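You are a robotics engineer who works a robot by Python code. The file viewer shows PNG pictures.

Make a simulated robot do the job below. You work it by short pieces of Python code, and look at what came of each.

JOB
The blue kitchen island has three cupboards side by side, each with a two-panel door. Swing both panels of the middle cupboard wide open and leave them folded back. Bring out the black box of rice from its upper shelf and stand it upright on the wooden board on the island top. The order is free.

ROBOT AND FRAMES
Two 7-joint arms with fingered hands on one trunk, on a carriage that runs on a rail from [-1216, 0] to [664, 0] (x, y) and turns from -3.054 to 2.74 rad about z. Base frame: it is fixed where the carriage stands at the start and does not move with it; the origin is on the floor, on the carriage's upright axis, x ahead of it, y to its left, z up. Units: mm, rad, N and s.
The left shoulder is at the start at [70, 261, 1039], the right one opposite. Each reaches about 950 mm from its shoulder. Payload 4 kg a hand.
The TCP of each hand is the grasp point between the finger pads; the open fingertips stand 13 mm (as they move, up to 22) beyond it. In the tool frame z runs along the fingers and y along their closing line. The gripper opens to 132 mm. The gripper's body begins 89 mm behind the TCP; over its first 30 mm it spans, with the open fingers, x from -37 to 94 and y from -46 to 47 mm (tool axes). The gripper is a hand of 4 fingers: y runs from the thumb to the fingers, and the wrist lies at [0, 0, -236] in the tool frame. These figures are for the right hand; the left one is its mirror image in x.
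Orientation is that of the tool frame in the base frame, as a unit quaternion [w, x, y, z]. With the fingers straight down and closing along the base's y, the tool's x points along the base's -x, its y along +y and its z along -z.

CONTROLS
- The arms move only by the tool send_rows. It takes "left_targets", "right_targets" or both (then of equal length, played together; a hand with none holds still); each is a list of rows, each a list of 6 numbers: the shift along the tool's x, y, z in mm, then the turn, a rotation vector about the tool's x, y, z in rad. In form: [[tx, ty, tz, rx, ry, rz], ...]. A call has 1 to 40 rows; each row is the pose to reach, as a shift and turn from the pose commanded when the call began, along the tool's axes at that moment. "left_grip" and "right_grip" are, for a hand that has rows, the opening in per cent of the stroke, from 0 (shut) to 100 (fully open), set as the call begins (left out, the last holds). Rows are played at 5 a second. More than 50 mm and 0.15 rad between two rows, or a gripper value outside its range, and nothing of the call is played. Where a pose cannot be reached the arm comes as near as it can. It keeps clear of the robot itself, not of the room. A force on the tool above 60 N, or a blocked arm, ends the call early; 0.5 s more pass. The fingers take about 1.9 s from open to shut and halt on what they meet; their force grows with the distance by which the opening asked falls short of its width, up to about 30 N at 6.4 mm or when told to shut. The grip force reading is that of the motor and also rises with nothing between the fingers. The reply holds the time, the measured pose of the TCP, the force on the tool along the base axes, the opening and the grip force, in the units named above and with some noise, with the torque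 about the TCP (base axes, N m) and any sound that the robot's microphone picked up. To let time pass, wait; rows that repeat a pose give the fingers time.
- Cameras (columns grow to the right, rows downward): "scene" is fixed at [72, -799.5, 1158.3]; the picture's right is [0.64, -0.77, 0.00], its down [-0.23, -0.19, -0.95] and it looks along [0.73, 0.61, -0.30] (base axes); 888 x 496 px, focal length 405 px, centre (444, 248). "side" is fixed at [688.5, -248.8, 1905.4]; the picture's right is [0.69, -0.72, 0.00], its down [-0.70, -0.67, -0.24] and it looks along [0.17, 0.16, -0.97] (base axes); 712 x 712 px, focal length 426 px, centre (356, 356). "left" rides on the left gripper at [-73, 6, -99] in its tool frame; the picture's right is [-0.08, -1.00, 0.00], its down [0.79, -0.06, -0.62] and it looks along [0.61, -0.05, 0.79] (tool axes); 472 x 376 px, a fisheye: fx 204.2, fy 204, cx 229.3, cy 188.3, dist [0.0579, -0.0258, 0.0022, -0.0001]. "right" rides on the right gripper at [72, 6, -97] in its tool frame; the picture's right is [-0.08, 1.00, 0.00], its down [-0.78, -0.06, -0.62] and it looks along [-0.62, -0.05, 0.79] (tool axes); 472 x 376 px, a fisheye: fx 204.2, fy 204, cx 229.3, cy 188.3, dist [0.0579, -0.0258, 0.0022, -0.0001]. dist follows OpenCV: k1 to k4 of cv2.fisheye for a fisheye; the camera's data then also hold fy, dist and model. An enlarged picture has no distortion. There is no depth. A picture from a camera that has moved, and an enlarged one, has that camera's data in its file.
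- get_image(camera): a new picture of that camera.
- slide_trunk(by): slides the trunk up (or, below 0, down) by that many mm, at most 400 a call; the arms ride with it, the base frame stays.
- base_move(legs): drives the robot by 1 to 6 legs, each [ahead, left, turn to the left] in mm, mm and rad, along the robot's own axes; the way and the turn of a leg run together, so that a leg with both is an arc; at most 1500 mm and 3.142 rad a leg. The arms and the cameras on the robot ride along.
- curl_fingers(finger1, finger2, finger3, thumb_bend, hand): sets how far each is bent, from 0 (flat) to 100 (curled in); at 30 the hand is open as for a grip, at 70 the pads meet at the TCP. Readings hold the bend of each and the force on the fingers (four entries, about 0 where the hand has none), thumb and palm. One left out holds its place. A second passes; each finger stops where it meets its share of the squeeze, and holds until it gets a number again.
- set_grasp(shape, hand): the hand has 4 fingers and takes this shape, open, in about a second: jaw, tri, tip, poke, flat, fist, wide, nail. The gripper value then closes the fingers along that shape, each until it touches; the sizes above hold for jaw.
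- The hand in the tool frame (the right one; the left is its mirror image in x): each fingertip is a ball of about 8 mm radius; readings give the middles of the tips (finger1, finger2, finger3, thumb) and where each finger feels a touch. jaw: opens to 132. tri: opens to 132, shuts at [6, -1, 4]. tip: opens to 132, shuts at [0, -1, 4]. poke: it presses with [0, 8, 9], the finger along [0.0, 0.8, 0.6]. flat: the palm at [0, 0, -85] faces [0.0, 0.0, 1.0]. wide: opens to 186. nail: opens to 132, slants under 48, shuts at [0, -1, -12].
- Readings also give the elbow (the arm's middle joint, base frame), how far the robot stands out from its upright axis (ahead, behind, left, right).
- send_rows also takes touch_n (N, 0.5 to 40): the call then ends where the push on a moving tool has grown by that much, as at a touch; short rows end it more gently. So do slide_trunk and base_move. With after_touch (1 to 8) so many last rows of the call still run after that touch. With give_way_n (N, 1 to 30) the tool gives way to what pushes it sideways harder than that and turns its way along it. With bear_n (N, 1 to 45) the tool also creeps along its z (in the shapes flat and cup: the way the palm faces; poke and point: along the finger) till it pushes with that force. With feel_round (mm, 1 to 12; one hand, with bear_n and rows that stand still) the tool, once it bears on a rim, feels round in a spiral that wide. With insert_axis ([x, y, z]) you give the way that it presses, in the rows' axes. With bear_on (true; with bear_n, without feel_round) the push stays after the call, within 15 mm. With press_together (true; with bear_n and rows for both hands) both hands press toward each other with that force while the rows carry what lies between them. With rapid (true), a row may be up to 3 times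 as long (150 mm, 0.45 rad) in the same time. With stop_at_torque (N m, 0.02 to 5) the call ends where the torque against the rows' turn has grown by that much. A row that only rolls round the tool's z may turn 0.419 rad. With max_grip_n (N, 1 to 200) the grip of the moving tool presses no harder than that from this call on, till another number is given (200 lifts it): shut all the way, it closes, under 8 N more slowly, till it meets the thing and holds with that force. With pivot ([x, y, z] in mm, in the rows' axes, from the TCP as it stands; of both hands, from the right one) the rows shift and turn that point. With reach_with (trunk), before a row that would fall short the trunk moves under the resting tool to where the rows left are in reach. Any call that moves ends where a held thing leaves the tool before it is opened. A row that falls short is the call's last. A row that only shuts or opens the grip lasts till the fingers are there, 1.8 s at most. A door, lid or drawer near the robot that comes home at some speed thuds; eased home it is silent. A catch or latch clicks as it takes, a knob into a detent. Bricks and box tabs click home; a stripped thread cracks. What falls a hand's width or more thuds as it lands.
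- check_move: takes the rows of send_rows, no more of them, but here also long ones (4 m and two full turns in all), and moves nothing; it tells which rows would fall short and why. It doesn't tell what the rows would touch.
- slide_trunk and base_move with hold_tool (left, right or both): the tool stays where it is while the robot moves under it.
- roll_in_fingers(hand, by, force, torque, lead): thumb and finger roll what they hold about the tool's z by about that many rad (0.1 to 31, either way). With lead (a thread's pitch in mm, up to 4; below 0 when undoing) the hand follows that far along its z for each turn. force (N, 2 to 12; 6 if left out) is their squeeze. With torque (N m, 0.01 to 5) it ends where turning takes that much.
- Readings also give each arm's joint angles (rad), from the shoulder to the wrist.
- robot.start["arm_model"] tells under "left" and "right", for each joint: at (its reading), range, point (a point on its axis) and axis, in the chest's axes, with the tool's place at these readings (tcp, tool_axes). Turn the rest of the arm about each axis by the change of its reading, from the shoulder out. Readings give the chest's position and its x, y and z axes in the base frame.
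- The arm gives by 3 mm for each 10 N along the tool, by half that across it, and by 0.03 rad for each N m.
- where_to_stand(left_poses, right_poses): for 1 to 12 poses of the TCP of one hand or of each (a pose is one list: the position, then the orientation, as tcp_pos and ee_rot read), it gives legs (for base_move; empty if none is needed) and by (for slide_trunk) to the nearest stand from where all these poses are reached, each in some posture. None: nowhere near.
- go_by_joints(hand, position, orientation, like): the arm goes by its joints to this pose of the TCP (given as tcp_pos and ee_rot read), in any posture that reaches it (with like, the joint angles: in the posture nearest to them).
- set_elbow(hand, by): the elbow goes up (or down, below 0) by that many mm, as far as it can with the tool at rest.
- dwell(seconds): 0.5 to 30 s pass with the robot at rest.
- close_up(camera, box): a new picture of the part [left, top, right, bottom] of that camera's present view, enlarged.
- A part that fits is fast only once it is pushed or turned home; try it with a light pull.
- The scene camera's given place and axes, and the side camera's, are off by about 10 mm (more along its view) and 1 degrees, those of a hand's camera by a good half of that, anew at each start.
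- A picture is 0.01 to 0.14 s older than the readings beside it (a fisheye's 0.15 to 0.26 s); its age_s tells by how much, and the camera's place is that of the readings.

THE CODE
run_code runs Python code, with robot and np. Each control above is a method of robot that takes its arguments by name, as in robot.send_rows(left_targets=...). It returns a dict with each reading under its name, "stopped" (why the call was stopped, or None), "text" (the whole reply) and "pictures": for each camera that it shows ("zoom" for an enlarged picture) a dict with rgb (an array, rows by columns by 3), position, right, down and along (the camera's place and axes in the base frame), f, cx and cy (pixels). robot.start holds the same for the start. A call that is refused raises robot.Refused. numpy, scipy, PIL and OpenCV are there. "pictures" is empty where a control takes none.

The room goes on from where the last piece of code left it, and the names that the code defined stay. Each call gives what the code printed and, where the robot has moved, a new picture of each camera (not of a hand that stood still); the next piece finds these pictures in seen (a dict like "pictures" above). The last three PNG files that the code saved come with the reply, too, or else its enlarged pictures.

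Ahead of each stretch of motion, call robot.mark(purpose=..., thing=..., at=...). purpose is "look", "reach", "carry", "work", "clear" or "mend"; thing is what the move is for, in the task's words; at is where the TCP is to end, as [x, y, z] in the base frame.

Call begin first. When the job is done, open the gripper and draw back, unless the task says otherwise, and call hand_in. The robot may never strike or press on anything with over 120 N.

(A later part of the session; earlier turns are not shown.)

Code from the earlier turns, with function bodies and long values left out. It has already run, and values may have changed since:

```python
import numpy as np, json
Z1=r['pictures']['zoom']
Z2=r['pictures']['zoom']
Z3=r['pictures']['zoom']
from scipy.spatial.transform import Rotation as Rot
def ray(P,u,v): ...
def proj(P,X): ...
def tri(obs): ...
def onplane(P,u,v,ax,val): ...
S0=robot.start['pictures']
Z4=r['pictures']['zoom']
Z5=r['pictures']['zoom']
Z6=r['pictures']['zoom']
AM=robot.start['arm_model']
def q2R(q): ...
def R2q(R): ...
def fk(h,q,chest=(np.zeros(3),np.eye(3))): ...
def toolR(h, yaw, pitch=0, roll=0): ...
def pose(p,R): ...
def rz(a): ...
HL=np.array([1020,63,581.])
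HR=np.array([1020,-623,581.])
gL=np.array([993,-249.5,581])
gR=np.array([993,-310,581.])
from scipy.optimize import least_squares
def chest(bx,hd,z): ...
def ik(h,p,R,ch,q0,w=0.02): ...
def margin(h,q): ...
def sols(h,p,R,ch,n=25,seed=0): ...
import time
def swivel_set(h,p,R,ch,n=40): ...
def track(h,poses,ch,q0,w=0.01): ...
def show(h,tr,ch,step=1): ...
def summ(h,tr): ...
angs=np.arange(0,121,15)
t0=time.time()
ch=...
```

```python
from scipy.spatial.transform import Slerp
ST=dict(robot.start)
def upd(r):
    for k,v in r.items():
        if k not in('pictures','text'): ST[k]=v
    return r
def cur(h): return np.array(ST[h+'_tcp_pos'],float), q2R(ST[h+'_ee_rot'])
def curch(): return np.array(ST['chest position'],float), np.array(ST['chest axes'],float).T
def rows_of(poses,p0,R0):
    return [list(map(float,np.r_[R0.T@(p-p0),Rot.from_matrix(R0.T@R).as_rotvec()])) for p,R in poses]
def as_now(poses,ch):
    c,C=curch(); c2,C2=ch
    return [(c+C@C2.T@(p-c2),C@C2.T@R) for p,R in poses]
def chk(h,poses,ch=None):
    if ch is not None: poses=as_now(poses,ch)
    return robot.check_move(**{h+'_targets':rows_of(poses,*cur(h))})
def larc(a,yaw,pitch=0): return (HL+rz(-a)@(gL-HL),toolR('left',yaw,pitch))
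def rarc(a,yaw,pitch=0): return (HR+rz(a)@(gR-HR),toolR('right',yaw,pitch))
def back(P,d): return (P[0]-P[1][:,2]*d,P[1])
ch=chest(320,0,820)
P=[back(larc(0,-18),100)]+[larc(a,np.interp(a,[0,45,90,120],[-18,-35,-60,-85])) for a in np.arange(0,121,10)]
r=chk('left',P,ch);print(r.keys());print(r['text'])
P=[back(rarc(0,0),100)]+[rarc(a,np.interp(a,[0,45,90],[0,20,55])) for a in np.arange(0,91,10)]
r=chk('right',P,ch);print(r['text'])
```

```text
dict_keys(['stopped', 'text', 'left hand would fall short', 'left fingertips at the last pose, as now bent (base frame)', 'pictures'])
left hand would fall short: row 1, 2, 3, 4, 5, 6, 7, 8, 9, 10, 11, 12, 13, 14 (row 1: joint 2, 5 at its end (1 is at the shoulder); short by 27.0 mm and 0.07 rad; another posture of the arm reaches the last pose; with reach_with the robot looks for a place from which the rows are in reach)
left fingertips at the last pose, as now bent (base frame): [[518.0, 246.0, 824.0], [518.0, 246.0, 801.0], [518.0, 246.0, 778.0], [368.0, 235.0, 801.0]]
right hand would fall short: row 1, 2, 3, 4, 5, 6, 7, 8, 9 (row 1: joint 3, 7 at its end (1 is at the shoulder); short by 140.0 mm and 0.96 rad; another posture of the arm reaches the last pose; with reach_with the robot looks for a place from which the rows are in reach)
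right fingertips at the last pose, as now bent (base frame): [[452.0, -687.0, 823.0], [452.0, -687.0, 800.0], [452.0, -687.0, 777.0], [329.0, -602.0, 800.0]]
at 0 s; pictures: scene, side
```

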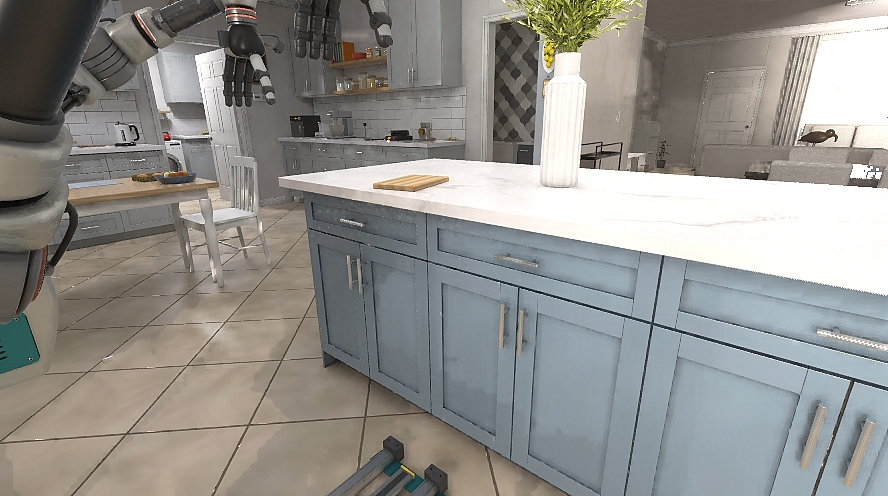

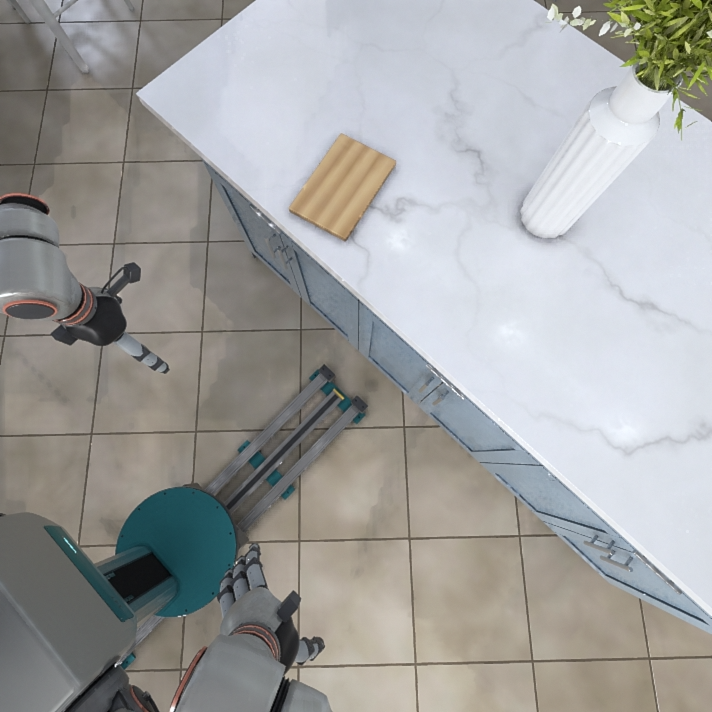

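```python
def _prep(h):
    m=AM[h];A=np.array(m['axis']);A/=np.linalg.norm(A,axis=1)[:,None]
    return A,np.array(m['point']),np.array(m['at']),np.array(m['tcp']),np.array(m['tool_axes']).T,np.array(m['range'])
MD={h:_prep(h) for h in('left','right')}
def skew(a): return np.array([[0,-a[2],a[1]],[a[2],0,-a[0]],[-a[1],a[0],0]])
def fkv(h,Q):
    A,Pt,at,tcp,T,_=MD[h];n=len(Q);R=np.tile(np.eye(3),(n,1,1));t=np.zeros((n,3));pts=np.zeros((n,7,3));axs=np.zeros((n,7,3))
    for i in range(7):
        pts[:,i]=R@Pt[i]+t;axs[:,i]=R@A[i];K=skew(A[i]);d=(Q[:,i]-at[i])[:,None,None]
        Ri=np.eye(3)+np.sin(d)*K+(1-np.cos(d))*(K@K)
        t=np.einsum('nij,nj->ni',R,Pt[i]-Ri@Pt[i])+t;R=R@Ri
    return R@tcp+t,R@T,pts,axs
def ikv(h,p,R,ch,Q,it=25):
    c,C=ch;p=C.T@(p-c);R=C.T@R;Q=Q.copy()
    for k in range(it):
        a,B,pts,axs=fkv(h,Q)
        e=np.c_[(p-a)/300,Rot.from_matrix(R@B.transpose(0,2,1)).as_rotvec()]
        J=np.concatenate([np.cross(axs,a[:,None]-pts)/300,axs],2).transpose(0,2,1)
        dq=np.einsum('nji,nj->ni',J,np.linalg.solve(J@J.transpose(0,2,1)+0.002*np.eye(6),e[...,None])[...,0])
        Q+=dq/np.maximum(1,np.abs(dq).max(1)/0.6)[:,None]
    ok=np.linalg.norm(e,axis=1)<0.004
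    rg=MD[h][5];mid=rg.mean(1);Q=(Q-mid+np.pi)%(2*np.pi)-np.pi+mid
    m=np.minimum(Q-rg[:,0],rg[:,1]-Q).min(1)
    # stay off the torso
    E,W=pts[:,3],pts[:,5]
    seg=np.stack([E,(E+W)/2,W],1)
    d=np.linalg.norm(np.maximum(np.abs(seg-np.array([0,0,-200]))-np.array([170,170,400]),0),axis=2).min(1)
    ok&=(m>0)&(d>80)
    return Q[ok],m[ok]
def best_path(h,poses,ch,n=500,jump=0.45,seed=1,first=None):
    rng=np.random.default_rng(seed);rg=MD[h][5];L=[];prev=None
    for p,R in poses:
        Q0=rng.uniform(rg[:,0],rg[:,1],(n,7))
        if prev is not None and len(prev): Q0[:n//2]=prev[rng.integers(len(prev),size=n//2)]+rng.normal(0,0.12,(n//2,7))
        Q,m=ikv(h,p,R,ch,Q0)
        if not L and first is not None: k=first(Q);Q,m=Q[k],m[k]
        if not len(Q): return -1,len(L)
        if not L: val=m.copy();cost=-np.minimum(m,.6);bp=None
        else:
            D=np.abs(Q[:,None]-L[-1][0][None]);ok=D.max(2)<jump
            sc=np.where(ok,np.minimum(L[-1][1][None],m[:,None]),-9)
            cc=L[-1][3][None]+(D**2).sum(2)*2-np.minimum(m,.6)[:,None]
            bp=np.argmax(sc-0.02*cc,1);i=np.arange(len(Q));val=sc[i,bp];cost=cc[i,bp]
        L.append((Q,val,bp,cost));prev=Q[val>0]
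        if not len(prev): return -1,len(L)
    i=int(np.argmax(L[-1][1]-0.02*L[-1][3]));v=L[-1][1][i];path=[]
    for Q,val,bp,c in L[::-1]:
        path.append(Q[i]);i=bp[i] if bp is not None else 0
    return round(float(v),2),np.array(path[::-1])
t0=time.time()
angs=np.arange(0,121,10)
for bx,hd,z in [(300,0,800),(330,0,880),(280,-10,830),(330,-10,920)]:
  ch=chest(bx,hd,z)
  for roll in(0,180):
    for yw in ([-18,-35,-60,-85],[-25,-55,-85,-100]):
      P=[(larc(a,0)[0],toolR('left',np.interp(a,[0,45,90,120],yw),0,roll)) for a in angs]
      v,pa=best_path('left',P,ch,n=300);print((bx,hd,z),roll,yw,v,pa if v<0 else (pa[0].round(2),pa[-1].round(2)))
print(time.time()-t0)
```

```text
(300, 0, 800) 0 [-18, -35, -60, -85] -1 11
(300, 0, 800) 0 [-25, -55, -85, -100] 0.13 (array([ 1.05, -0.15, -1.36,  1.31,  2.65,  0.93, -0.14]), array([ 0.44,  1.04, -0.49,  1.74,  2.66, -1.36,  0.09]))
(300, 0, 800) 180 [-18, -35, -60, -85] 0.16 (array([ 1.05, -0.24, -1.72,  1.01, -0.59, -1.05,  0.31]), array([ 0.13,  1.05, -0.51,  1.74, -0.46,  1.09, -0.25]))
(300, 0, 800) 180 [-25, -55, -85, -100] 0.24 (array([ 1.07, -0.17, -1.72,  1.07, -0.63, -0.93,  0.35]), array([ 0.48,  1.04, -0.85,  1.55, -0.42,  1.37, -0.29]))
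(330, 0, 880) 0 [-18, -35, -60, -85] -1 5
(330, 0, 880) 0 [-25, -55, -85, -100] 0.24 (array([ 0.89, -0.16, -1.4 ,  1.26,  2.44,  0.92, -0.04]), array([ 0.22,  0.92, -0.34,  1.7 ,  2.51, -1.44,  0.02]))
(330, 0, 880) 180 [-18, -35, -60, -85] -1 5
(330, 0, 880) 180 [-25, -55, -85, -100] 0.21 (array([ 0.89, -0.19, -1.68,  0.94, -0.88, -0.89,  0.45]), array([ 0.3 ,  0.96, -0.76,  1.46, -0.52,  1.42, -0.4 ]))
(280, -10, 830) 0 [-18, -35, -60, -85] 0.0 (array([ 0.89, -0.03, -1.17,  1.36,  2.48,  1.05, -0.21]), array([-0.33,  1.03,  0.24,  1.93,  2.59, -1.13,  0.06]))
(280, -10, 830) 0 [-25, -55, -85, -100] 0.14 (array([ 0.86,  0.03, -1.12,  1.41,  2.53,  0.89, -0.27]), array([-0.03,  0.97,  0.07,  1.75,  2.54, -1.46,  0.13]))
(280, -10, 830) 180 [-18, -35, -60, -85] 0.26 (array([ 1.05, -0.03, -1.73,  1.1 , -0.59, -1.14,  0.37]), array([-0.26,  0.87,  0.04,  1.69, -0.66,  1.25, -0.17]))
(280, -10, 830) 180 [-25, -55, -85, -100] 0.42 (array([ 1.06,  0.04, -1.72,  1.15, -0.65, -1.01,  0.41]), array([ 0.01,  1.01, -0.3 ,  1.52, -0.54,  1.45, -0.27]))
(330, -10, 920) 0 [-18, -35, -60, -85] -1 5
(330, -10, 920) 0 [-25, -55, -85, -100] 0.24 (array([ 0.84,  0.02, -1.39,  1.36,  2.38,  1.02,  0.03]), array([-0.18,  0.88,  0.06,  1.71,  2.45, -1.5 , -0.05]))
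(330, -10, 920) 180 [-18, -35, -60, -85] -1 5
(330, -10, 920) 180 [-25, -55, -85, -100] 0.15 (array([ 0.49, -0.09, -0.88,  1.4 ,  2.16,  0.67,  2.81]), array([-0.05,  1.13, -0.31,  1.66,  2.71, -1.35,  2.85]))
10.68531322479248
at 0 s; pictures: none, as the robot has not moved
```

```python
def dense(keys,dp=45,dr=0.14):
    out=[]
    for (p0,R0),(p1,R1) in zip(keys[:-1],keys[1:]):
        rv=Rot.from_matrix(R0.T@R1).as_rotvec();n=max(1,int(np.ceil(max(np.linalg.norm(p1-p0)/dp,np.linalg.norm(rv)/dr))))
        for i in range(1,n+1): out.append((p0+(p1-p0)*i/n,R0@Rot.from_rotvec(rv*i/n).as_matrix()))
    return out
t0=time.time()
for bx,hd,z in [(300,-10,800),(320,-8,780),(290,-15,800),(320,-12,820),(340,-5,800)]:
    ch=chest(bx,hd,z)
    PL=[(larc(a,0)[0],toolR('left',np.interp(a,[0,45,90,120],[-12,-52,-85,-100]),0,180)) for a in angs]
    PL=dense([back(PL[0],160),PL[0]])+PL[1:]
    v,pa=best_path('left',PL,ch,n=300);print((bx,hd,z),'L',v,pa if v<0 else (pa[0].round(2),pa[-1].round(2)))
    PR=[rarc(a,np.interp(a,[0,45,90],[0,30,65])) for a in np.arange(0,91,10)]
    PR=dense([back(PR[0],160),PR[0]])+PR[1:]
    v,pa=best_path('right',PR,ch,n=300);print('    R',v,pa if v<0 else (pa[0].round(2),pa[4].round(2),pa[-1].round(2)))
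    PB=dense([(np.array([850,-280,490.]),toolR('right',0)),(np.array([1150,-280,490.]),toolR('right',0))])
    v,pa=best_path('right',PB,ch,n=300);print('    B',v,pa if v<0 else (pa[0].round(2),pa[-1].round(2)))
ch=chest(330,25,1150)
PB=dense([(np.array([850,0,1080.]),toolR('right',30)),(np.array([1150,256,1060.]),toolR('right',35))])
for f in (None,lambda Q:np.abs(Q[:,4])<1.5):
    v,pa=best_path('right',PB,ch,n=300,first=f);print('    board',v,pa if v<0 else (pa[0].round(2),pa[-1].round(2)))
print(time.time()-t0)
```

```text
(300, -10, 800) L 0.29 (array([ 0.98, -0.02, -1.75,  1.54, -0.59, -1.63,  0.16]), array([-0.11,  1.06, -0.19,  1.65, -0.51,  1.41, -0.23]))
    R -1 13
    B 0.54 (array([ 1.07,  0.75, -2.02,  1.78, -0.89, -1.23, -2.47]), array([ 1.18,  0.25, -1.96,  0.69, -0.94, -0.67, -1.98]))
(320, -8, 780) L 0.22 (array([ 0.98, -0.07, -1.75,  1.58, -0.59, -1.66,  0.11]), array([-0.1 ,  1.03, -0.14,  1.72, -0.56,  1.41, -0.15]))
    R -1 13
    B 0.49 (array([ 1.08,  0.84, -2.03,  1.9 , -0.89, -1.29, -2.51]), array([ 1.21,  0.41, -1.95,  0.97, -0.83, -0.76, -2.16]))
(290, -15, 800) L 0.25 (array([ 0.81,  0.06, -1.53,  1.57, -0.76, -1.55,  0.02]), array([-0.34,  1.08,  0.02,  1.67, -0.47,  1.41, -0.28]))
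    R -1 13
    B 0.37 (array([ 0.76,  0.69, -1.32,  1.97,  2.45,  0.95,  0.04]), array([ 1.04,  0.09, -1.2 ,  0.8 ,  2.19,  0.43,  0.39]))
(320, -12, 820) L 0.27 (array([ 0.76, -0.01, -1.58,  1.53, -0.81, -1.55,  0.03]), array([-0.3 ,  1.04, -0.06,  1.69, -0.53,  1.41, -0.29]))
    R -1 13
    B 0.55 (array([ 1.03,  0.72, -2.02,  1.75, -0.94, -1.24, -2.45]), array([ 1.1 ,  0.23, -1.81,  0.67, -1.09, -0.64, -2.  ]))
(340, -5, 800) L 0.23 (array([ 0.9 , -0.12, -1.76,  1.53, -0.66, -1.63,  0.1 ]), array([-0.02,  1.09, -0.35,  1.73, -0.5 ,  1.36, -0.26]))
    R 0.06 (array([-0.02,  0.84, -0.31,  2.43,  2.77,  0.81, -0.49]), array([ 0.39,  1.03, -0.68,  2.23,  2.77,  0.72, -0.21]), array([ 0.04,  1.1 ,  0.41,  0.96,  2.52, -1.94,  0.07]))
    B 0.51 (array([ 1.01,  0.9 , -2.04,  1.93, -0.95, -1.36, -2.49]), array([ 1.18,  0.51, -1.96,  1.09, -0.82, -0.86, -2.18]))
    board -1 0
    board -1 0
8.634373188018799
at 0 s; pictures: none, as the robot has not moved
```

```python
t0=time.time()
b2=lambda Q:(np.abs(Q[:,4])<1.5)&(Q[:,6]<-1.5)
b4=lambda Q:(np.abs(Q[:,4])<1.5)&(Q[:,6]>1.5)
for bx,hd,z in [(300,-8,800),(320,-5,800),(310,-10,760)]:
    ch=chest(bx,hd,z)
    for yw in ([0,20,50],[-10,15,45]):
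      PR=[rarc(a,np.interp(a,[0,45,90],yw)) for a in np.arange(0,91,10)]
      PR=dense([back(PR[0],120),PR[0]])+PR[1:]
      for nm,f in(('any',None),('b2',b2),('b4',b4)):
        v,pa=best_path('right',PR,ch,n=400,first=f);print((bx,hd,z),yw,nm,v,pa if v<0 else (pa[0].round(2),pa[2].round(2),pa[-1].round(2)))
for st in[(330,15,1150),(380,5,1150),(380,10,1250)]:
  ch=chest(*st)
  PB=dense([(np.array([1000,100,1100.]),toolR('right',30)),(np.array([1150,256,1060.]),toolR('right',35))])
  for f in (None,b2,b4):
    v,pa=best_path('right',PB,ch,n=300,first=f);print(st,'    board',v,pa if v<0 else (pa[0].round(2),pa[-1].round(2)))
print(time.time()-t0)
```

```text
(300, -8, 800) [0, 20, 50] any 0.3 (array([ 0.1 ,  0.37, -0.46,  1.99, -0.58, -0.54,  2.48]), array([ 0.28,  0.25, -0.43,  1.75, -0.5 , -0.47,  2.37]), array([-0.04,  1.23, -0.26,  1.02, -0.12,  1.5 ,  2.71]))
(300, -8, 800) [0, 20, 50] b2 -1 12
(300, -8, 800) [0, 20, 50] b4 0.3 (array([ 0.1 ,  0.37, -0.46,  1.99, -0.58, -0.54,  2.48]), array([ 0.29,  0.26, -0.45,  1.75, -0.51, -0.47,  2.4 ]), array([-0.04,  1.23, -0.27,  1.02, -0.11,  1.5 ,  2.7 ]))
(300, -8, 800) [-10, 15, 45] any 0.35 (array([ 0.08,  0.12, -0.41,  1.95, -0.79, -0.63,  2.42]), array([ 0.27,  0.1 , -0.39,  1.7 , -0.77, -0.56,  2.47]), array([-0.26,  1.27, -0.14,  1.16, -0.01,  1.35,  2.65]))
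(300, -8, 800) [-10, 15, 45] b2 -1 8
(300, -8, 800) [-10, 15, 45] b4 0.35 (array([ 0.08,  0.12, -0.41,  1.95, -0.79, -0.63,  2.42]), array([ 0.28,  0.12, -0.4 ,  1.7 , -0.77, -0.57,  2.49]), array([-0.26,  1.27, -0.15,  1.16, -0.  ,  1.35,  2.64]))
(320, -5, 800) [0, 20, 50] any 0.32 (array([-0.  ,  0.43, -0.4 ,  2.08, -0.63, -0.56,  2.54]), array([ 0.19,  0.31, -0.39,  1.86, -0.52, -0.5 ,  2.41]), array([-0.5 ,  1.3 ,  0.02,  1.12,  0.03,  1.5 ,  2.59]))
(320, -5, 800) [0, 20, 50] b2 0.1 (array([ 1.26,  1.01, -2.07,  2.05, -0.8 , -1.23, -2.54]), array([ 1.22,  0.91, -1.91,  1.82, -0.74, -1.06, -2.53]), array([-1.05,  1.85, -0.03,  0.95, -2.33, -1.74, -0.71]))
(320, -5, 800) [0, 20, 50] b4 0.32 (array([-0.  ,  0.43, -0.4 ,  2.08, -0.63, -0.56,  2.54]), array([ 0.19,  0.31, -0.39,  1.86, -0.52, -0.5 ,  2.41]), array([-0.5 ,  1.3 ,  0.02,  1.12,  0.03,  1.5 ,  2.59]))
(320, -5, 800) [-10, 15, 45] any 0.39 (array([ 1.28,  0.86, -2.11,  2.07, -0.63, -1.53, -2.61]), array([ 1.31,  0.8 , -2.04,  1.85, -0.56, -1.34, -2.56]), array([-0.71,  1.74, -0.2 ,  1.07, -2.46, -1.57, -0.68]))
(320, -5, 800) [-10, 15, 45] b2 0.39 (array([ 1.28,  0.86, -2.11,  2.07, -0.63, -1.53, -2.61]), array([ 1.29,  0.81, -2.02,  1.85, -0.57, -1.33, -2.57]), array([-0.71,  1.75, -0.2 ,  1.07, -2.46, -1.57, -0.68]))
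(320, -5, 800) [-10, 15, 45] b4 0.3 (array([ 0.01,  0.2 , -0.39,  2.04, -0.83, -0.68,  2.49]), array([ 0.19,  0.15, -0.34,  1.81, -0.76, -0.6 ,  2.45]), array([-0.68,  1.26,  0.21,  1.22,  0.05,  1.37,  2.59]))
(310, -10, 760) [0, 20, 50] any 0.2 (array([ 0.22,  0.47, -0.58,  2.07, -0.53, -0.69,  2.54]), array([ 0.37,  0.33, -0.55,  1.83, -0.45, -0.6 ,  2.43]), array([-0.95,  1.8 , -0.05,  1.28,  0.65,  1.54,  2.26]))
(310, -10, 760) [0, 20, 50] b2 -1 8
(310, -10, 760) [0, 20, 50] b4 0.21 (array([ 0.22,  0.47, -0.58,  2.07, -0.53, -0.69,  2.54]), array([ 0.37,  0.32, -0.54,  1.83, -0.44, -0.6 ,  2.4 ]), array([-0.94,  1.8 , -0.07,  1.28,  0.66,  1.55,  2.26]))
(310, -10, 760) [-10, 15, 45] any 0.27 (array([ 0.21,  0.27, -0.58,  2.03, -0.73, -0.83,  2.51]), array([ 0.35,  0.16, -0.49,  1.78, -0.67, -0.7 ,  2.44]), array([-0.88,  1.59,  0.13,  1.34,  0.43,  1.34,  2.4 ]))
(310, -10, 760) [-10, 15, 45] b2 -1 8
(310, -10, 760) [-10, 15, 45] b4 0.27 (array([ 0.21,  0.27, -0.58,  2.03, -0.73, -0.83,  2.51]), array([ 0.35,  0.16, -0.5 ,  1.78, -0.67, -0.7 ,  2.45]), array([-0.87,  1.59,  0.13,  1.34,  0.43,  1.34,  2.4 ]))
(330, 15, 1150)     board 0.39 (array([ 0.69,  0.24, -0.82,  1.93, -0.32, -0.97,  2.41]), array([ 0.94, -0.01, -0.85,  1.15, -0.42, -0.51,  2.6 ]))
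(330, 15, 1150)     board 0.37 (array([ 1.72,  0.55, -2.09,  1.94, -0.27, -1.14, -2.63]), array([ 1.57,  0.2 , -2.03,  1.16, -0.37, -0.69, -2.46]))
(330, 15, 1150)     board 0.39 (array([ 0.69,  0.24, -0.82,  1.93, -0.32, -0.97,  2.41]), array([ 0.93, -0.01, -0.84,  1.15, -0.42, -0.51,  2.59]))
(380, 5, 1150)     board 0.38 (array([ 1.82,  0.28, -2.19,  1.93, -0.22, -1.19, -2.5 ]), array([ 1.57, -0.02, -2.03,  1.13, -0.34, -0.7 , -2.48]))
(380, 5, 1150)     board 0.38 (array([ 1.82,  0.28, -2.19,  1.93, -0.22, -1.19, -2.5 ]), array([ 1.57, -0.02, -2.03,  1.13, -0.34, -0.7 , -2.47]))
(380, 5, 1150)     board 0.25 (array([ 0.74,  0.09, -1.  ,  1.9 , -0.35, -0.99,  2.45]), array([ 0.98, -0.15, -1.05,  1.11, -0.47, -0.52,  2.75]))
(380, 10, 1250)     board 0.42 (array([ 1.51,  0.4 , -2.13,  1.87, -0.45, -1.25, -2.58]), array([ 1.4 ,  0.07, -2.04,  1.09, -0.54, -0.77, -2.37]))
(380, 10, 1250)     board 0.42 (array([ 1.51,  0.4 , -2.13,  1.87, -0.45, -1.25, -2.58]), array([ 1.39,  0.07, -2.02,  1.09, -0.55, -0.77, -2.39]))
(380, 10, 1250)     board 0.23 (array([ 0.47,  0.15, -0.89,  1.85, -0.58, -0.78,  2.51]), array([ 0.72, -0.18, -0.75,  1.04, -0.86, -0.32,  2.77]))
20.77541184425354
at 0 s; pictures: none, as the robot has not moved
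```

```python
CH=chest(300,-8,800)
def simj(h,q0,q1,ch):
    Q=np.array([np.array(q0)*(1-s)+np.array(q1)*s for s in np.linspace(0,1,11)])
    a,B,pts,_=fkv(h,Q);c,C=ch;a=a@C.T+c;pts=pts@C.T+c
    u=(a[-1]-a[0]);L=np.linalg.norm(u);u/=L
    for i in range(11):
        s=np.clip((a[i]-a[0])@u,0,L);print(a[i].round(),'dev',round(np.linalg.norm(a[i]-a[0]-s*u)),'elb',pts[i,3].round(),'wr',pts[i,5].round())
preL=back((gL,toolR('left',-12,0,180)),150)
qL,e,r=ik('left',*preL,CH,[0.98,-0.02,-1.75,1.54,-0.59,-1.63,0.16]);print(qL,e,r)
simj('left',ST['left_joint angles'],qL,curch())
preR=(np.array([780,-440,600.]),toolR('right',5))
qR,e,r=ik('right',*preR,CH,[0.1,0.37,-0.46,1.99,-0.58,-0.54,2.48]);print(qR,e,r)
simj('right',ST['right_joint angles'],qR,curch())
preR=(np.array([830,-310,581.]),toolR('right',0))
qR2,e,r=ik('right',*preR,CH,[0.1,0.37,-0.46,1.99,-0.58,-0.54,2.48]);print(qR2,e,r)
simj('right',ST['right_joint angles'],qR2,CH)
```

```text
[ 0.952 -0.056 -1.783  1.578 -0.612 -1.675  0.137] 0.004609435479850101 1.738449290879183e-05
[ 566.  171. 1195.] dev 0 elb [ 342.  363. 1276.] wr [ 566.  171. 1432.]
[ 627.   83. 1121.] dev 63 elb [ 375.  348. 1240.] wr [ 600.  129. 1352.]
[ 663.   -9. 1058.] dev 107 elb [ 402.  333. 1198.] wr [ 618.   89. 1269.]
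[ 677.  -96. 1010.] dev 138 elb [ 423.  318. 1153.] wr [ 621.   51. 1186.]
[ 677. -169.  978.] dev 163 elb [ 437.  303. 1105.] wr [ 609.   17. 1107.]
[ 670. -221.  958.] dev 180 elb [ 443.  287. 1055.] wr [ 584.  -15. 1034.]
[ 662. -249.  944.] dev 186 elb [ 443.  272. 1005.] wr [547. -43. 969.]
[ 652. -250.  927.] dev 173 elb [434. 257. 955.] wr [502. -68. 914.]
[ 638. -229.  901.] dev 138 elb [419. 241. 907.] wr [450. -90. 871.]
[ 614. -190.  865.] dev 79 elb [397. 226. 861.] wr [ 394. -108.  840.]
[ 572. -139.  821.] dev 0 elb [368. 211. 820.] wr [ 336. -123.  821.]
[-0.403  0.72   0.001  2.237 -0.369 -0.229  2.586] 0.07415985422453947 0.000427111724281934
[ 470. -301. 1247.] dev 0 elb [ 208. -446. 1334.] wr [ 470. -302. 1483.]
[ 501. -340. 1199.] dev 37 elb [ 196. -504. 1294.] wr [ 479. -388. 1429.]
[ 525. -368. 1148.] dev 62 elb [ 180. -552. 1246.] wr [ 480. -461. 1361.]
[ 542. -387. 1099.] dev 76 elb [ 159. -591. 1190.] wr [ 472. -517. 1283.]
[ 555. -398. 1052.] dev 81 elb [ 137. -617. 1129.] wr [ 458. -555. 1199.]
[ 563. -402. 1009.] dev 80 elb [ 112. -631. 1064.] wr [ 437. -572. 1115.]
[ 567. -402.  970.] dev 74 elb [  86. -631.  998.] wr [ 413. -569. 1036.]
[ 566. -400.  935.] dev 63 elb [  59. -618.  934.] wr [ 386. -549.  965.]
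[ 561. -394.  902.] dev 48 elb [  34. -592.  873.] wr [ 359. -515.  908.]
[ 551. -383.  870.] dev 27 elb [  10. -554.  818.] wr [ 332. -470.  866.]
[ 537. -368.  840.] dev 0 elb [ -11. -506.  770.] wr [ 307. -421.  840.]
[-0.126  0.41  -0.407  2.204 -0.653 -0.55   2.486] 0.021109981915112597 2.39852427353408e-05
[ 723. -365. 1007.] dev 0 elb [ 444. -472. 1093.] wr [ 722. -365. 1243.]
[ 751. -432.  955.] dev 75 elb [ 413. -535. 1049.] wr [ 712. -474. 1185.]
[ 773. -484.  895.] dev 135 elb [ 382. -585.  992.] wr [ 696. -562. 1104.]
[ 790. -519.  828.] dev 177 elb [ 352. -621.  923.] wr [ 675. -623. 1007.]
[ 804. -532.  762.] dev 199 elb [ 326. -639.  847.] wr [ 655. -651.  902.]
[ 816. -526.  701.] dev 200 elb [ 305. -640.  767.] wr [ 637. -646.  798.]
[ 825. -502.  649.] dev 183 elb [ 290. -622.  687.] wr [ 623. -611.  706.]
[ 833. -465.  611.] dev 150 elb [ 282. -588.  612.] wr [ 614. -551.  634.]
[ 837. -418.  587.] dev 107 elb [ 281. -538.  546.] wr [ 607. -474.  588.]
[ 836. -365.  577.] dev 56 elb [ 287. -475.  492.] wr [ 601. -390.  571.]
[ 830. -310.  581.] dev 0 elb [ 299. -402.  453.] wr [ 594. -310.  581.]
at 0 s; pictures: none, as the robot has not moved
```

```python
def brief(r,hs=('left','right')):
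    print('t',r.get('t'),'stopped:',r.get('stopped'))
    for h in hs:
        if h+'_tcp_pos' in r:
            R=q2R(r[h+'_ee_rot']);z=R[:,2]
            print(h,np.array(r[h+'_tcp_pos']),'yaw',round(np.degrees(np.arctan2(z[1],z[0])),1),'pitch',round(-np.degrees(np.arcsin(z[2])),1),'F',r[h+'_force'],'T',r[h+'_torque'],'open',r[h+'_opening'],'gf',r[h+'_gripper_force'])
            print('   q',np.array(r[h+'_joint angles']),'elb',r[h+'_elbow'],'ff',r.get(h+'_finger forces'))
    print('base',r.get('robot x, y, heading'),'chest',r.get('chest position'))
    for l in r['text'].split('\n'):
        k=l.split(':')[0]
        if not(k.startswith('left_') or k.startswith('right_') or k in('t','trunk travel left (down, up)','robot x, y, heading','stands out','chest position','chest axes')): print('  >',l)
robot.mark(purpose='reach',thing='handle of the left panel of the middle cupboard',at=[993,-250,581])
p,R=as_now([preL],CH)[0]
r=upd(robot.go_by_joints(hand='left',position=[float(a) for a in p],orientation=R2q(R),like=[float(a) for a in qL]));brief(r,['left'])
if not r['stopped']:
    r=upd(robot.slide_trunk(by=float(800-ST['chest position'][2])));brief(r,['left'])
    r=upd(robot.base_move(legs=[[302,0,-0.14]]));brief(r)
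```

```text
t 4.7 stopped: None
left [ 570.9 -138.8  821.3] yaw -4.1 pitch 0.2 F [0.9, 0.0, 0.5] T [-0.01, -0.02, 0.0] open 132.0 gf 0.2
   q [ 1.216 -0.099 -2.051  1.641 -0.307 -1.817  0.401] elb [409.7, 198.7, 900.6] ff [0.1, 0.1, 0.1, 0.0, 0.0, 0.0]
base [-2.3, 0.9, -0.0] chest [0.6, 1.1, 1040.4]
t 8.1 stopped: None
left [ 571.5 -139.   581.8] yaw -3.9 pitch 0.1 F [-0.1, 0.7, 0.7] T [-0.01, 0.02, 0.03] open 132.0 gf 0.1
   q [ 1.223 -0.101 -2.051  1.642 -0.3   -1.82   0.401] elb [411.4, 199.6, 661.4] ff [0.1, 0.1, 0.0, 0.0, 0.1, 0.0]
base [-2.3, 0.9, -0.0] chest [0.4, 1.1, 798.7]
t 10.4 stopped: None
left [ 844.3 -217.4  579.8] yaw -11.9 pitch 0.2 F [-0.5, 0.2, 0.3] T [0.03, 0.0, -0.04] open 132.0 gf 0.1
   q [ 1.222 -0.101 -2.053  1.641 -0.302 -1.82   0.403] elb [734.1, 135.3, 655.3] ff [0.0, 0.1, 0.1, 0.0, 0.0, 0.1]
right [ 721.1 -365.7 1005.3] yaw 22.6 pitch 89.7 F [0.3, -0.6, -1.0] T [-0.03, 0.0, 0.0] open 132.0 gf 0.0
   q [-0.372  2.56   0.77   1.175 -0.738  1.969  1.932] elb [442.2, -473.2, 1089.3] ff [0.0, 0.0, 0.0, 0.0, 0.0, 0.1]
base [302.4, 1.8, -0.139] chest [299.0, -0.6, 798.9]
at 10 s; pictures: scene, right, left, side
```

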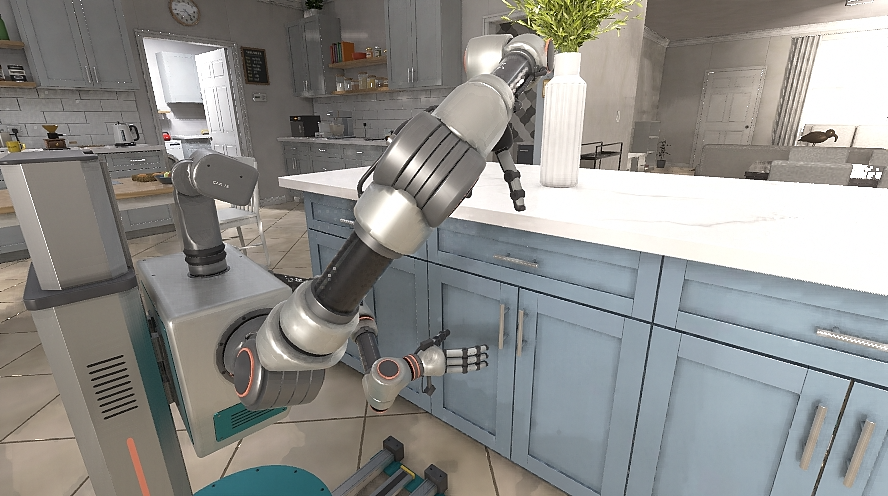

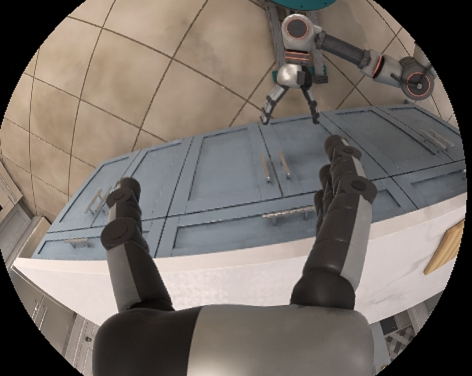

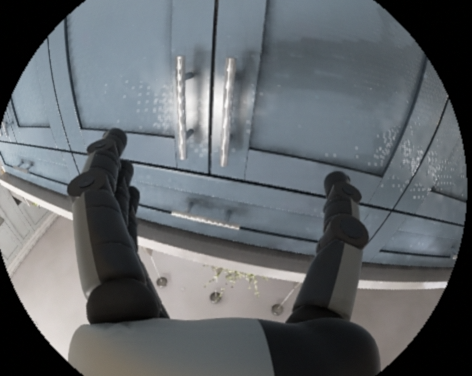

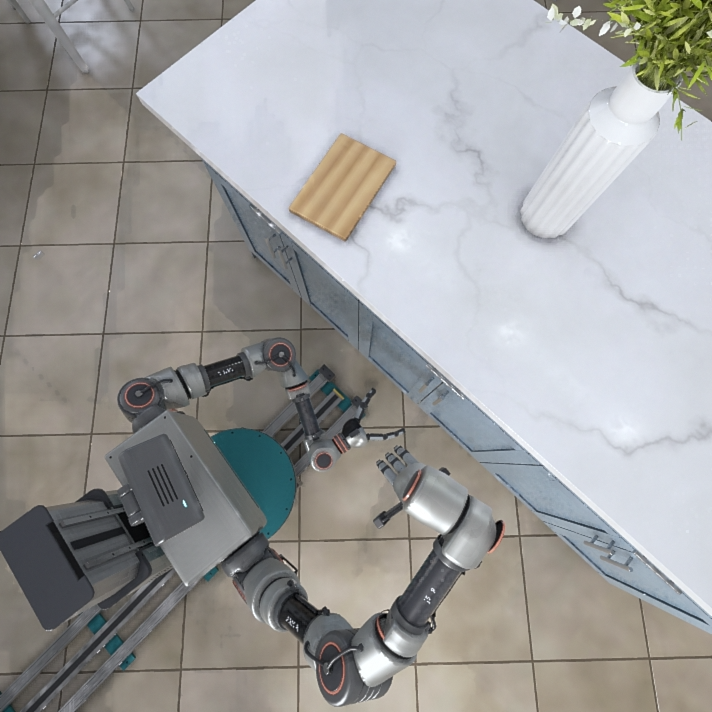

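```python
S1=dict(seen)
A1=robot.close_up(camera='left',box=[130,40,290,200])['pictures']['zoom']
A2=robot.close_up(camera='right',box=[230,130,330,230])['pictures']['zoom']
A3=robot.close_up(camera='scene',box=[420,300,540,400])['pictures']['zoom']
for A in(A1,A2,A3): print({a:(b if a!='rgb' else b.shape) for a,b in A.items()})
```

```text
{'position': array([ 746.7, -203.5,  507.4]), 'right': array([ 0.208,  0.975, -0.077]), 'down': array([-0.588,  0.187,  0.787]), 'along': array([ 0.782, -0.118,  0.612]), 'f': 468.5, 'cx': 298.8, 'cy': 442.9, 'age_s': 0.25, 'rgb': (472, 472, 3)}
{'position': array([ 649.9, -350.5, 1101.1]), 'right': array([0.217, 0.976, 0.003]), 'down': array([ 0.767, -0.173,  0.618]), 'along': array([ 0.604, -0.132, -0.786]), 'f': 873.3, 'cx': -3.4, 'cy': 276.2, 'age_s': 0.189, 'rgb': (472, 472, 3)}
{'position': array([  72. , -799.5, 1158.3]), 'right': array([ 0.644, -0.765,  0.   ]), 'down': array([-0.23 , -0.194, -0.954]), 'along': array([ 0.73 ,  0.614, -0.301]), 'f': 2008.3, 'cx': 265.4, 'cy': -257.9, 'age_s': 0.031, 'rgb': (496, 888, 3)}
at 10 s; pictures: 019_zoom.png, 020_zoom.png, 021_zoom.png
```

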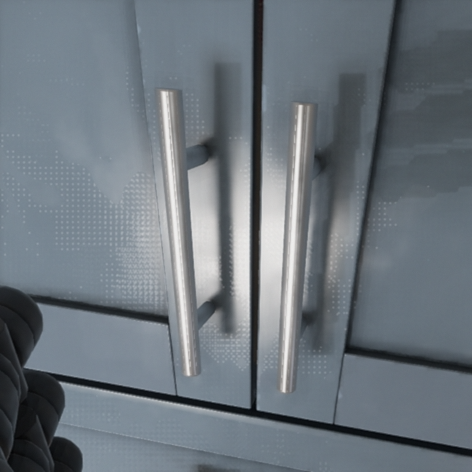

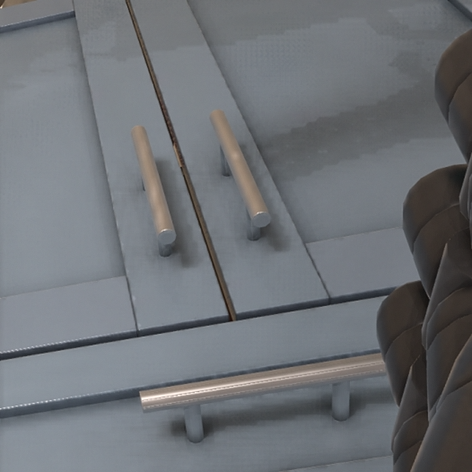

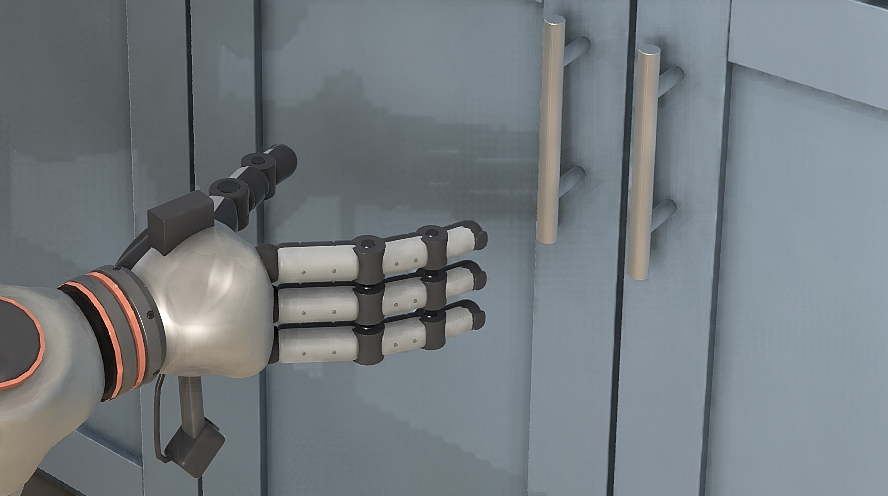

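```python
CAMS=['scene','side','left','right']
CORR={c:np.zeros(6) for c in CAMS}
def fix(P,c,corr=None):
    x=(corr or CORR)[c];B=np.column_stack([P['right'],P['down'],P['along']]);B2=B@Rot.from_rotvec(x[3:]).as_matrix()
    Q=dict(P);Q['position']=P['position']+B@x[:3];Q['right'],Q['down'],Q['along']=B2.T;return Q
names=['xh','xd','ys','hg','zt','zb','w','dt','db','yaw','ps']
m0=np.array([993,1022,-280,30,654,509,343,706,95,0,40.])
def mp(m,k):
    xh,xd,ys,hg,zt,zb,w,dt,db,yaw,ps=m;zc=(zt+zb)/2
    T={'Lt':(xh,hg,zt),'Lb':(xh,hg,zb),'Rt':(xh,-hg,zt),'Rb':(xh,-hg,zb),'Lpu':(xd,hg,zc+ps),'Lpl':(xd,hg,zc-ps),'Rpu':(xd,-hg,zc+ps),'Rpl':(xd,-hg,zc-ps),
       'St':(xd,0,dt),'Sb':(xd,0,db),'HLt':(xd,w,dt),'HLb':(xd,w,db),'HRt':(xd,-w,dt),'HRb':(xd,-w,db)}[k]
    return np.array([T[0]-yaw*T[1],ys+T[1],T[2]])
OBS=[]
def ob(c,P,**k):
    for n,uv in k.items(): OBS.append((c,P,n,uv))
ob('scene',Z1,St=(392,147),Sb=(378,435),HLt=(239,102),HLb=(244,358),HRt=(616,207))
ob('scene',Z6,Lt=(409,153),Lb=(402,353),Rt=(495,180),Rb=(485,386),Lpu=(436,176),Lpl=(432,294),Rpu=(521,203),Rpl=(515,324),St=(485,79))
ob('scene',A3,Lt=(554,19),Lb=(546,239),Rt=(649,49),Rb=(638,275),Lpu=(583,44),Lpl=(578,175),Rpu=(676,75),Rpl=(669,208))
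ob('side',Z2,Lt=(346,334),Lb=(320,361),Rt=(400,383),Rb=(369,406),St=(401,329),Sb=(312,408),HLb=(101,213),HRb=(534,614),Lpu=(364,314),Rpu=(416,362))
ob('right',Z3,Lt=(241,271),Lb=(236,219),Rt=(203,273),Rb=(201,221),St=(225,309),Sb=(210,131),HLt=(443,297),HLb=(360,118),HRt=(4,324),HRb=(64,141))
ob('right',A2,Lt=(261,219),Lb=(217,116),Rt=(167,237),Rb=(138,132),St=(233,320),Lpu=(255,236),Rpu=(165,251))
ob('left',A1,Lt=(287,386),Lb=(304,104),Rt=(191,370),Rb=(169,91),St=(254,410),Rpl=(205,153))
pL,RL=cur('left');tips=[pL+RL@np.array(t) for t in [(-23,74,5),(0,74,5),(23,74,5),(0,-76,4)]]
KN=[('scene',A3,tips[1],(468,277)),('scene',A3,tips[3],(279,163)),('side',S1['side'],tips[3],(372,391)),('side',S1['side'],tips[2],(402,431)),('right',S1['right'],tips[3],(316,121)),('right',S1['right'],tips[2],(265,122))]
FREE={'b1':[('scene',Z4,457,198),('side',Z5,153,428)],'b2':[('scene',Z4,641,212),('side',Z5,379,549)],'b3':[('scene',Z4,795,167),('side',Z5,579,241)],'b4':[('scene',Z4,630,156),('side',Z5,361,130)],
 'cc':[('scene',Z4,37,170),('side',S0['side'],137,94)],'dL':[('scene',Z1,351,95),('right',Z3,276,335),('side',Z2,345,270)],'dR':[('scene',Z1,424,109),('right',Z3,181,340),('side',Z2,477,387),('right',A2,142,401)]}
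def ba():
    sg={'scene':[10,10,15]+[0.0175]*3,'side':[10,10,15]+[0.0175]*3,'left':[4,4,5]+[0.008]*3,'right':[4,4,5]+[0.008]*3}
    def f(x):
        corr={c:x[6*i:6*i+6] for i,c in enumerate(CAMS)};m=x[24:];o=[]
        for c in CAMS:o+=list(corr[c]/sg[c])
        for c,P,n,uv in OBS:o+=list((proj(fix(P,c,corr),mp(m,n))-uv)/max(2,P['f']/500))
        for c,P,X,uv in KN:o+=list((proj(fix(P,c,corr),X)-uv)/max(1.2,P['f']/500))
        for k,L in FREE.items():
            X,_=tri([(fix(P,c,corr),u,v) for c,P,u,v in L])
            for c,P,u,v in L:o+=list((proj(fix(P,c,corr),X)-(u,v))/max(2,P['f']/500))
        return np.array(o)
    s=least_squares(f,np.r_[np.zeros(24),m0],x_scale=np.r_[[10,10,10,.01,.01,.01]*4,[10]*9,.01,10],loss='soft_l1')
    for i,c in enumerate(CAMS):CORR[c]=s.x[6*i:6*i+6];print(c,CORR[c])
    sd=np.sqrt(np.diag(np.linalg.inv(s.jac.T@s.jac)))[24:]
    print({n:(round(float(v),3),round(float(e),3)) for n,v,e in zip(names,s.x[24:],sd)},'rms',np.sqrt(np.mean(s.fun**2)),np.abs(s.fun).max())
    for k,L in FREE.items():print(k,*tri([(fix(P,c),u,v) for c,P,u,v in L]))
    return s.x[24:]
M=ba()
```

```text
scene [ 0.957 12.578 34.234  0.004  0.003  0.011]
side [ 0.731 -2.919 10.895 -0.01  -0.006 -0.001]
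left [ 0.604  3.567 -4.493 -0.008 -0.004  0.002]
right [  2.737  -0.393 -10.965   0.009  -0.001   0.001]
{'xh': (978.498, 2.407), 'xd': (1011.954, 2.697), 'ys': (-279.277, 1.667), 'hg': (29.815, 0.419), 'zt': (655.372, 2.393), 'zb': (517.37, 2.798), 'w': (337.766, 2.85), 'dt': (702.662, 2.688), 'db': (113.097, 7.062), 'yaw': (-0.001, 0.007), 'ps': (41.746, 0.819)} rms 0.6989378058168538 5.544354609760489
b1 [1009.97   300.199  935.941] [0.1, 0.1]
b2 [1047.995  138.321  934.981] [1.1, 1.1]
b3 [1296.192  195.275  937.63 ] [0.1, 0.1]
b4 [1258.636  355.931  939.402] [0.7, 0.7]
cc [972.94  865.678 918.809] [0.0, 0.0]
dL [ 986.657 -214.968  784.496] [0.8, 1.5, 1.5]
dR [ 986.331 -343.867  786.6  ] [1.9, 1.4, 1.0, 1.3]
at 10 s; pictures: none, as the robot has not moved
```

```python
def go(h,poses,grip=None,**kw):
    a={h+'_targets':rows_of(poses,*cur(h))}
    if grip is not None:a[h+'_grip']=grip
    r=upd(robot.send_rows(**a,**kw));brief(r,[h]);return r
def line(P0,P1,n,ease=True):
    rv=Rot.from_matrix(P0[1].T@P1[1]).as_rotvec();o=[]
    for i in range(1,n+1):
        s=i/n
        if ease:s=0.5*s+0.5*(0.5-0.5*np.cos(np.pi*s))
        o.append((P0[0]+(P1[0]-P0[0])*s,P0[1]@Rot.from_rotvec(rv*s).as_matrix()))
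    return o
gL=np.array([980,-249.5,586.]);HL=np.array([1014,59,586.])
GL=(gL,toolR('left',-12,0,180))
P=[back(GL,45),GL]+[(HL+rz(-a)@(gL-HL),toolR('left',np.interp(a,[0,45,90,120],[-12,-52,-85,-100]),0,180)) for a in np.arange(5,121,5)]
print(chk('left',P)['text'])
r=go('left',line(cur('left'),back(GL,45),6),grip=27)
print(r['left_fingertips'])
```

```text
every row is in reach
left fingertips at the last pose, as now bent (base frame): [[692.0, 250.0, 564.0], [692.0, 250.0, 587.0], [692.0, 250.0, 610.0], [840.0, 225.0, 587.0]]
t 12.1 stopped: None
left [ 938.2 -240.4  587.3] yaw -12.0 pitch 0.2 F [-0.1, 0.1, 0.7] T [0.02, -0.01, 0.0] open 51.5 gf 0.0
   q [ 1.265 -0.112 -2.012  1.384 -0.255 -1.553  0.442] elb [737.6, 130.2, 674.9] ff [0.0, 0.0, 0.0, 0.0, 0.1, 0.1]
base [302.9, 1.8, -0.139] chest [298.2, 0.1, 800.4]
  > left joints allow a turn about the tool's z of: [4.014, -3.142]
[[-22.6, 29.4, 6.3], [0.5, 28.9, 5.4], [22.9, 29.0, 6.6], [0.1, -41.3, 3.8]]
at 12 s; pictures: scene, left, side
```

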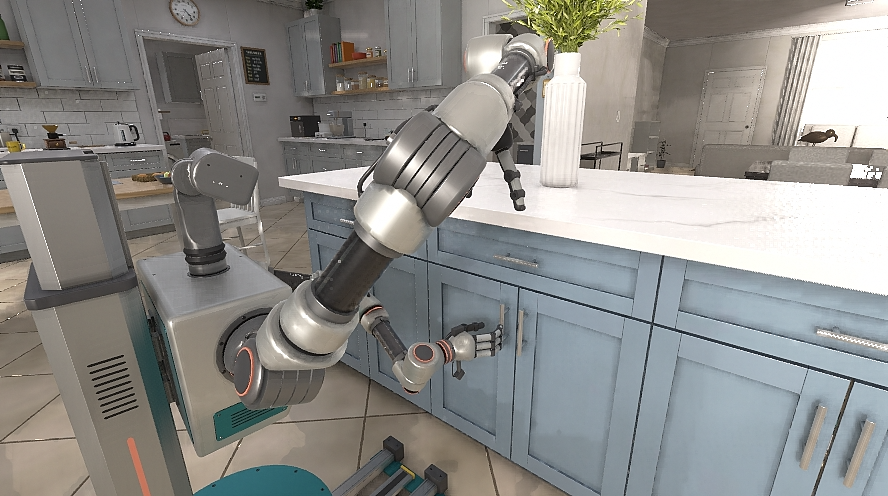

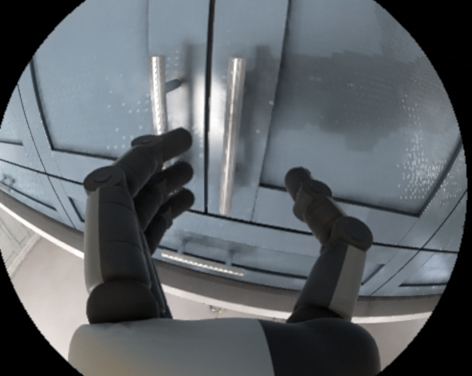

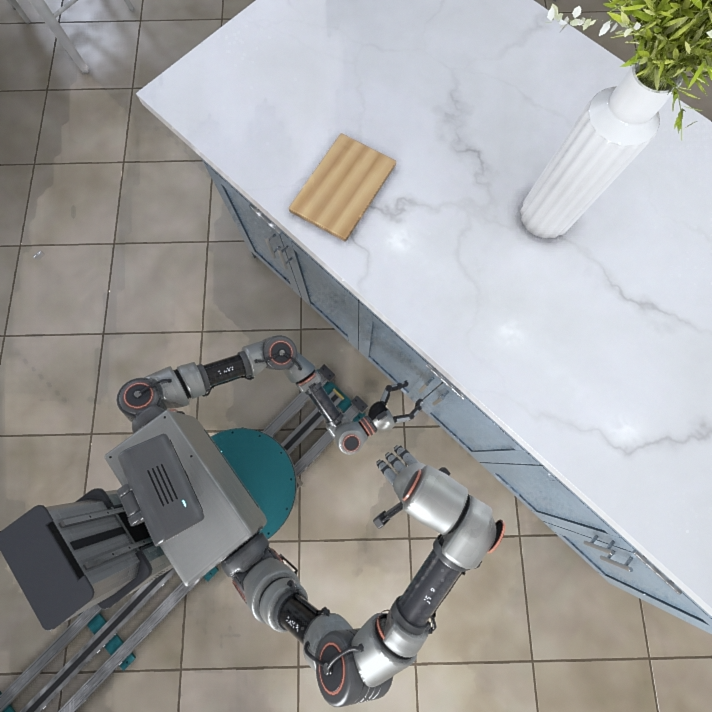

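```python
S2=dict(seen)
r=robot.close_up(camera='left',box=[125,40,315,230]);B1=r['pictures']['zoom'];print(r['text'])
B2=robot.close_up(camera='side',box=[370,350,490,470])['pictures']['zoom']
B3=robot.close_up(camera='scene',box=[440,290,560,370])['pictures']['zoom']
for c,P in(('left',B1),('side',B2),('scene',B3)):
    print(c,P['position'],{n:proj(fix(P,c),mp(M,n)).round() for n in['Lt','Lb','Rt','Rb','Rpl','St']})
```

```text
1.92 times; it has an f, cx and cy of its own
left [ 838.9 -228.1  513.7] {'Lt': array([259., 418.]), 'Lb': array([288.,  87.]), 'Rt': array([150., 396.]), 'Rb': array([104.,  69.]), 'Rpl': array([157., 152.]), 'St': array([221., 427.])}
side [ 688.5 -248.8 1905.4] {'Lt': array([336., 204.]), 'Lb': array([297., 245.]), 'Rt': array([427., 287.]), 'Rb': array([379., 320.]), 'Rpl': array([429., 269.]), 'St': array([445., 180.])}
scene [  72.  -799.5 1158.3] {'Lt': array([458.,  87.]), 'Lb': array([448., 361.]), 'Rt': array([577., 125.]), 'Rb': array([563., 406.]), 'Rpl': array([603., 321.]), 'St': array([560., -18.])}
at 12 s; pictures: 025_zoom.png, 026_zoom.png, 027_zoom.png
```

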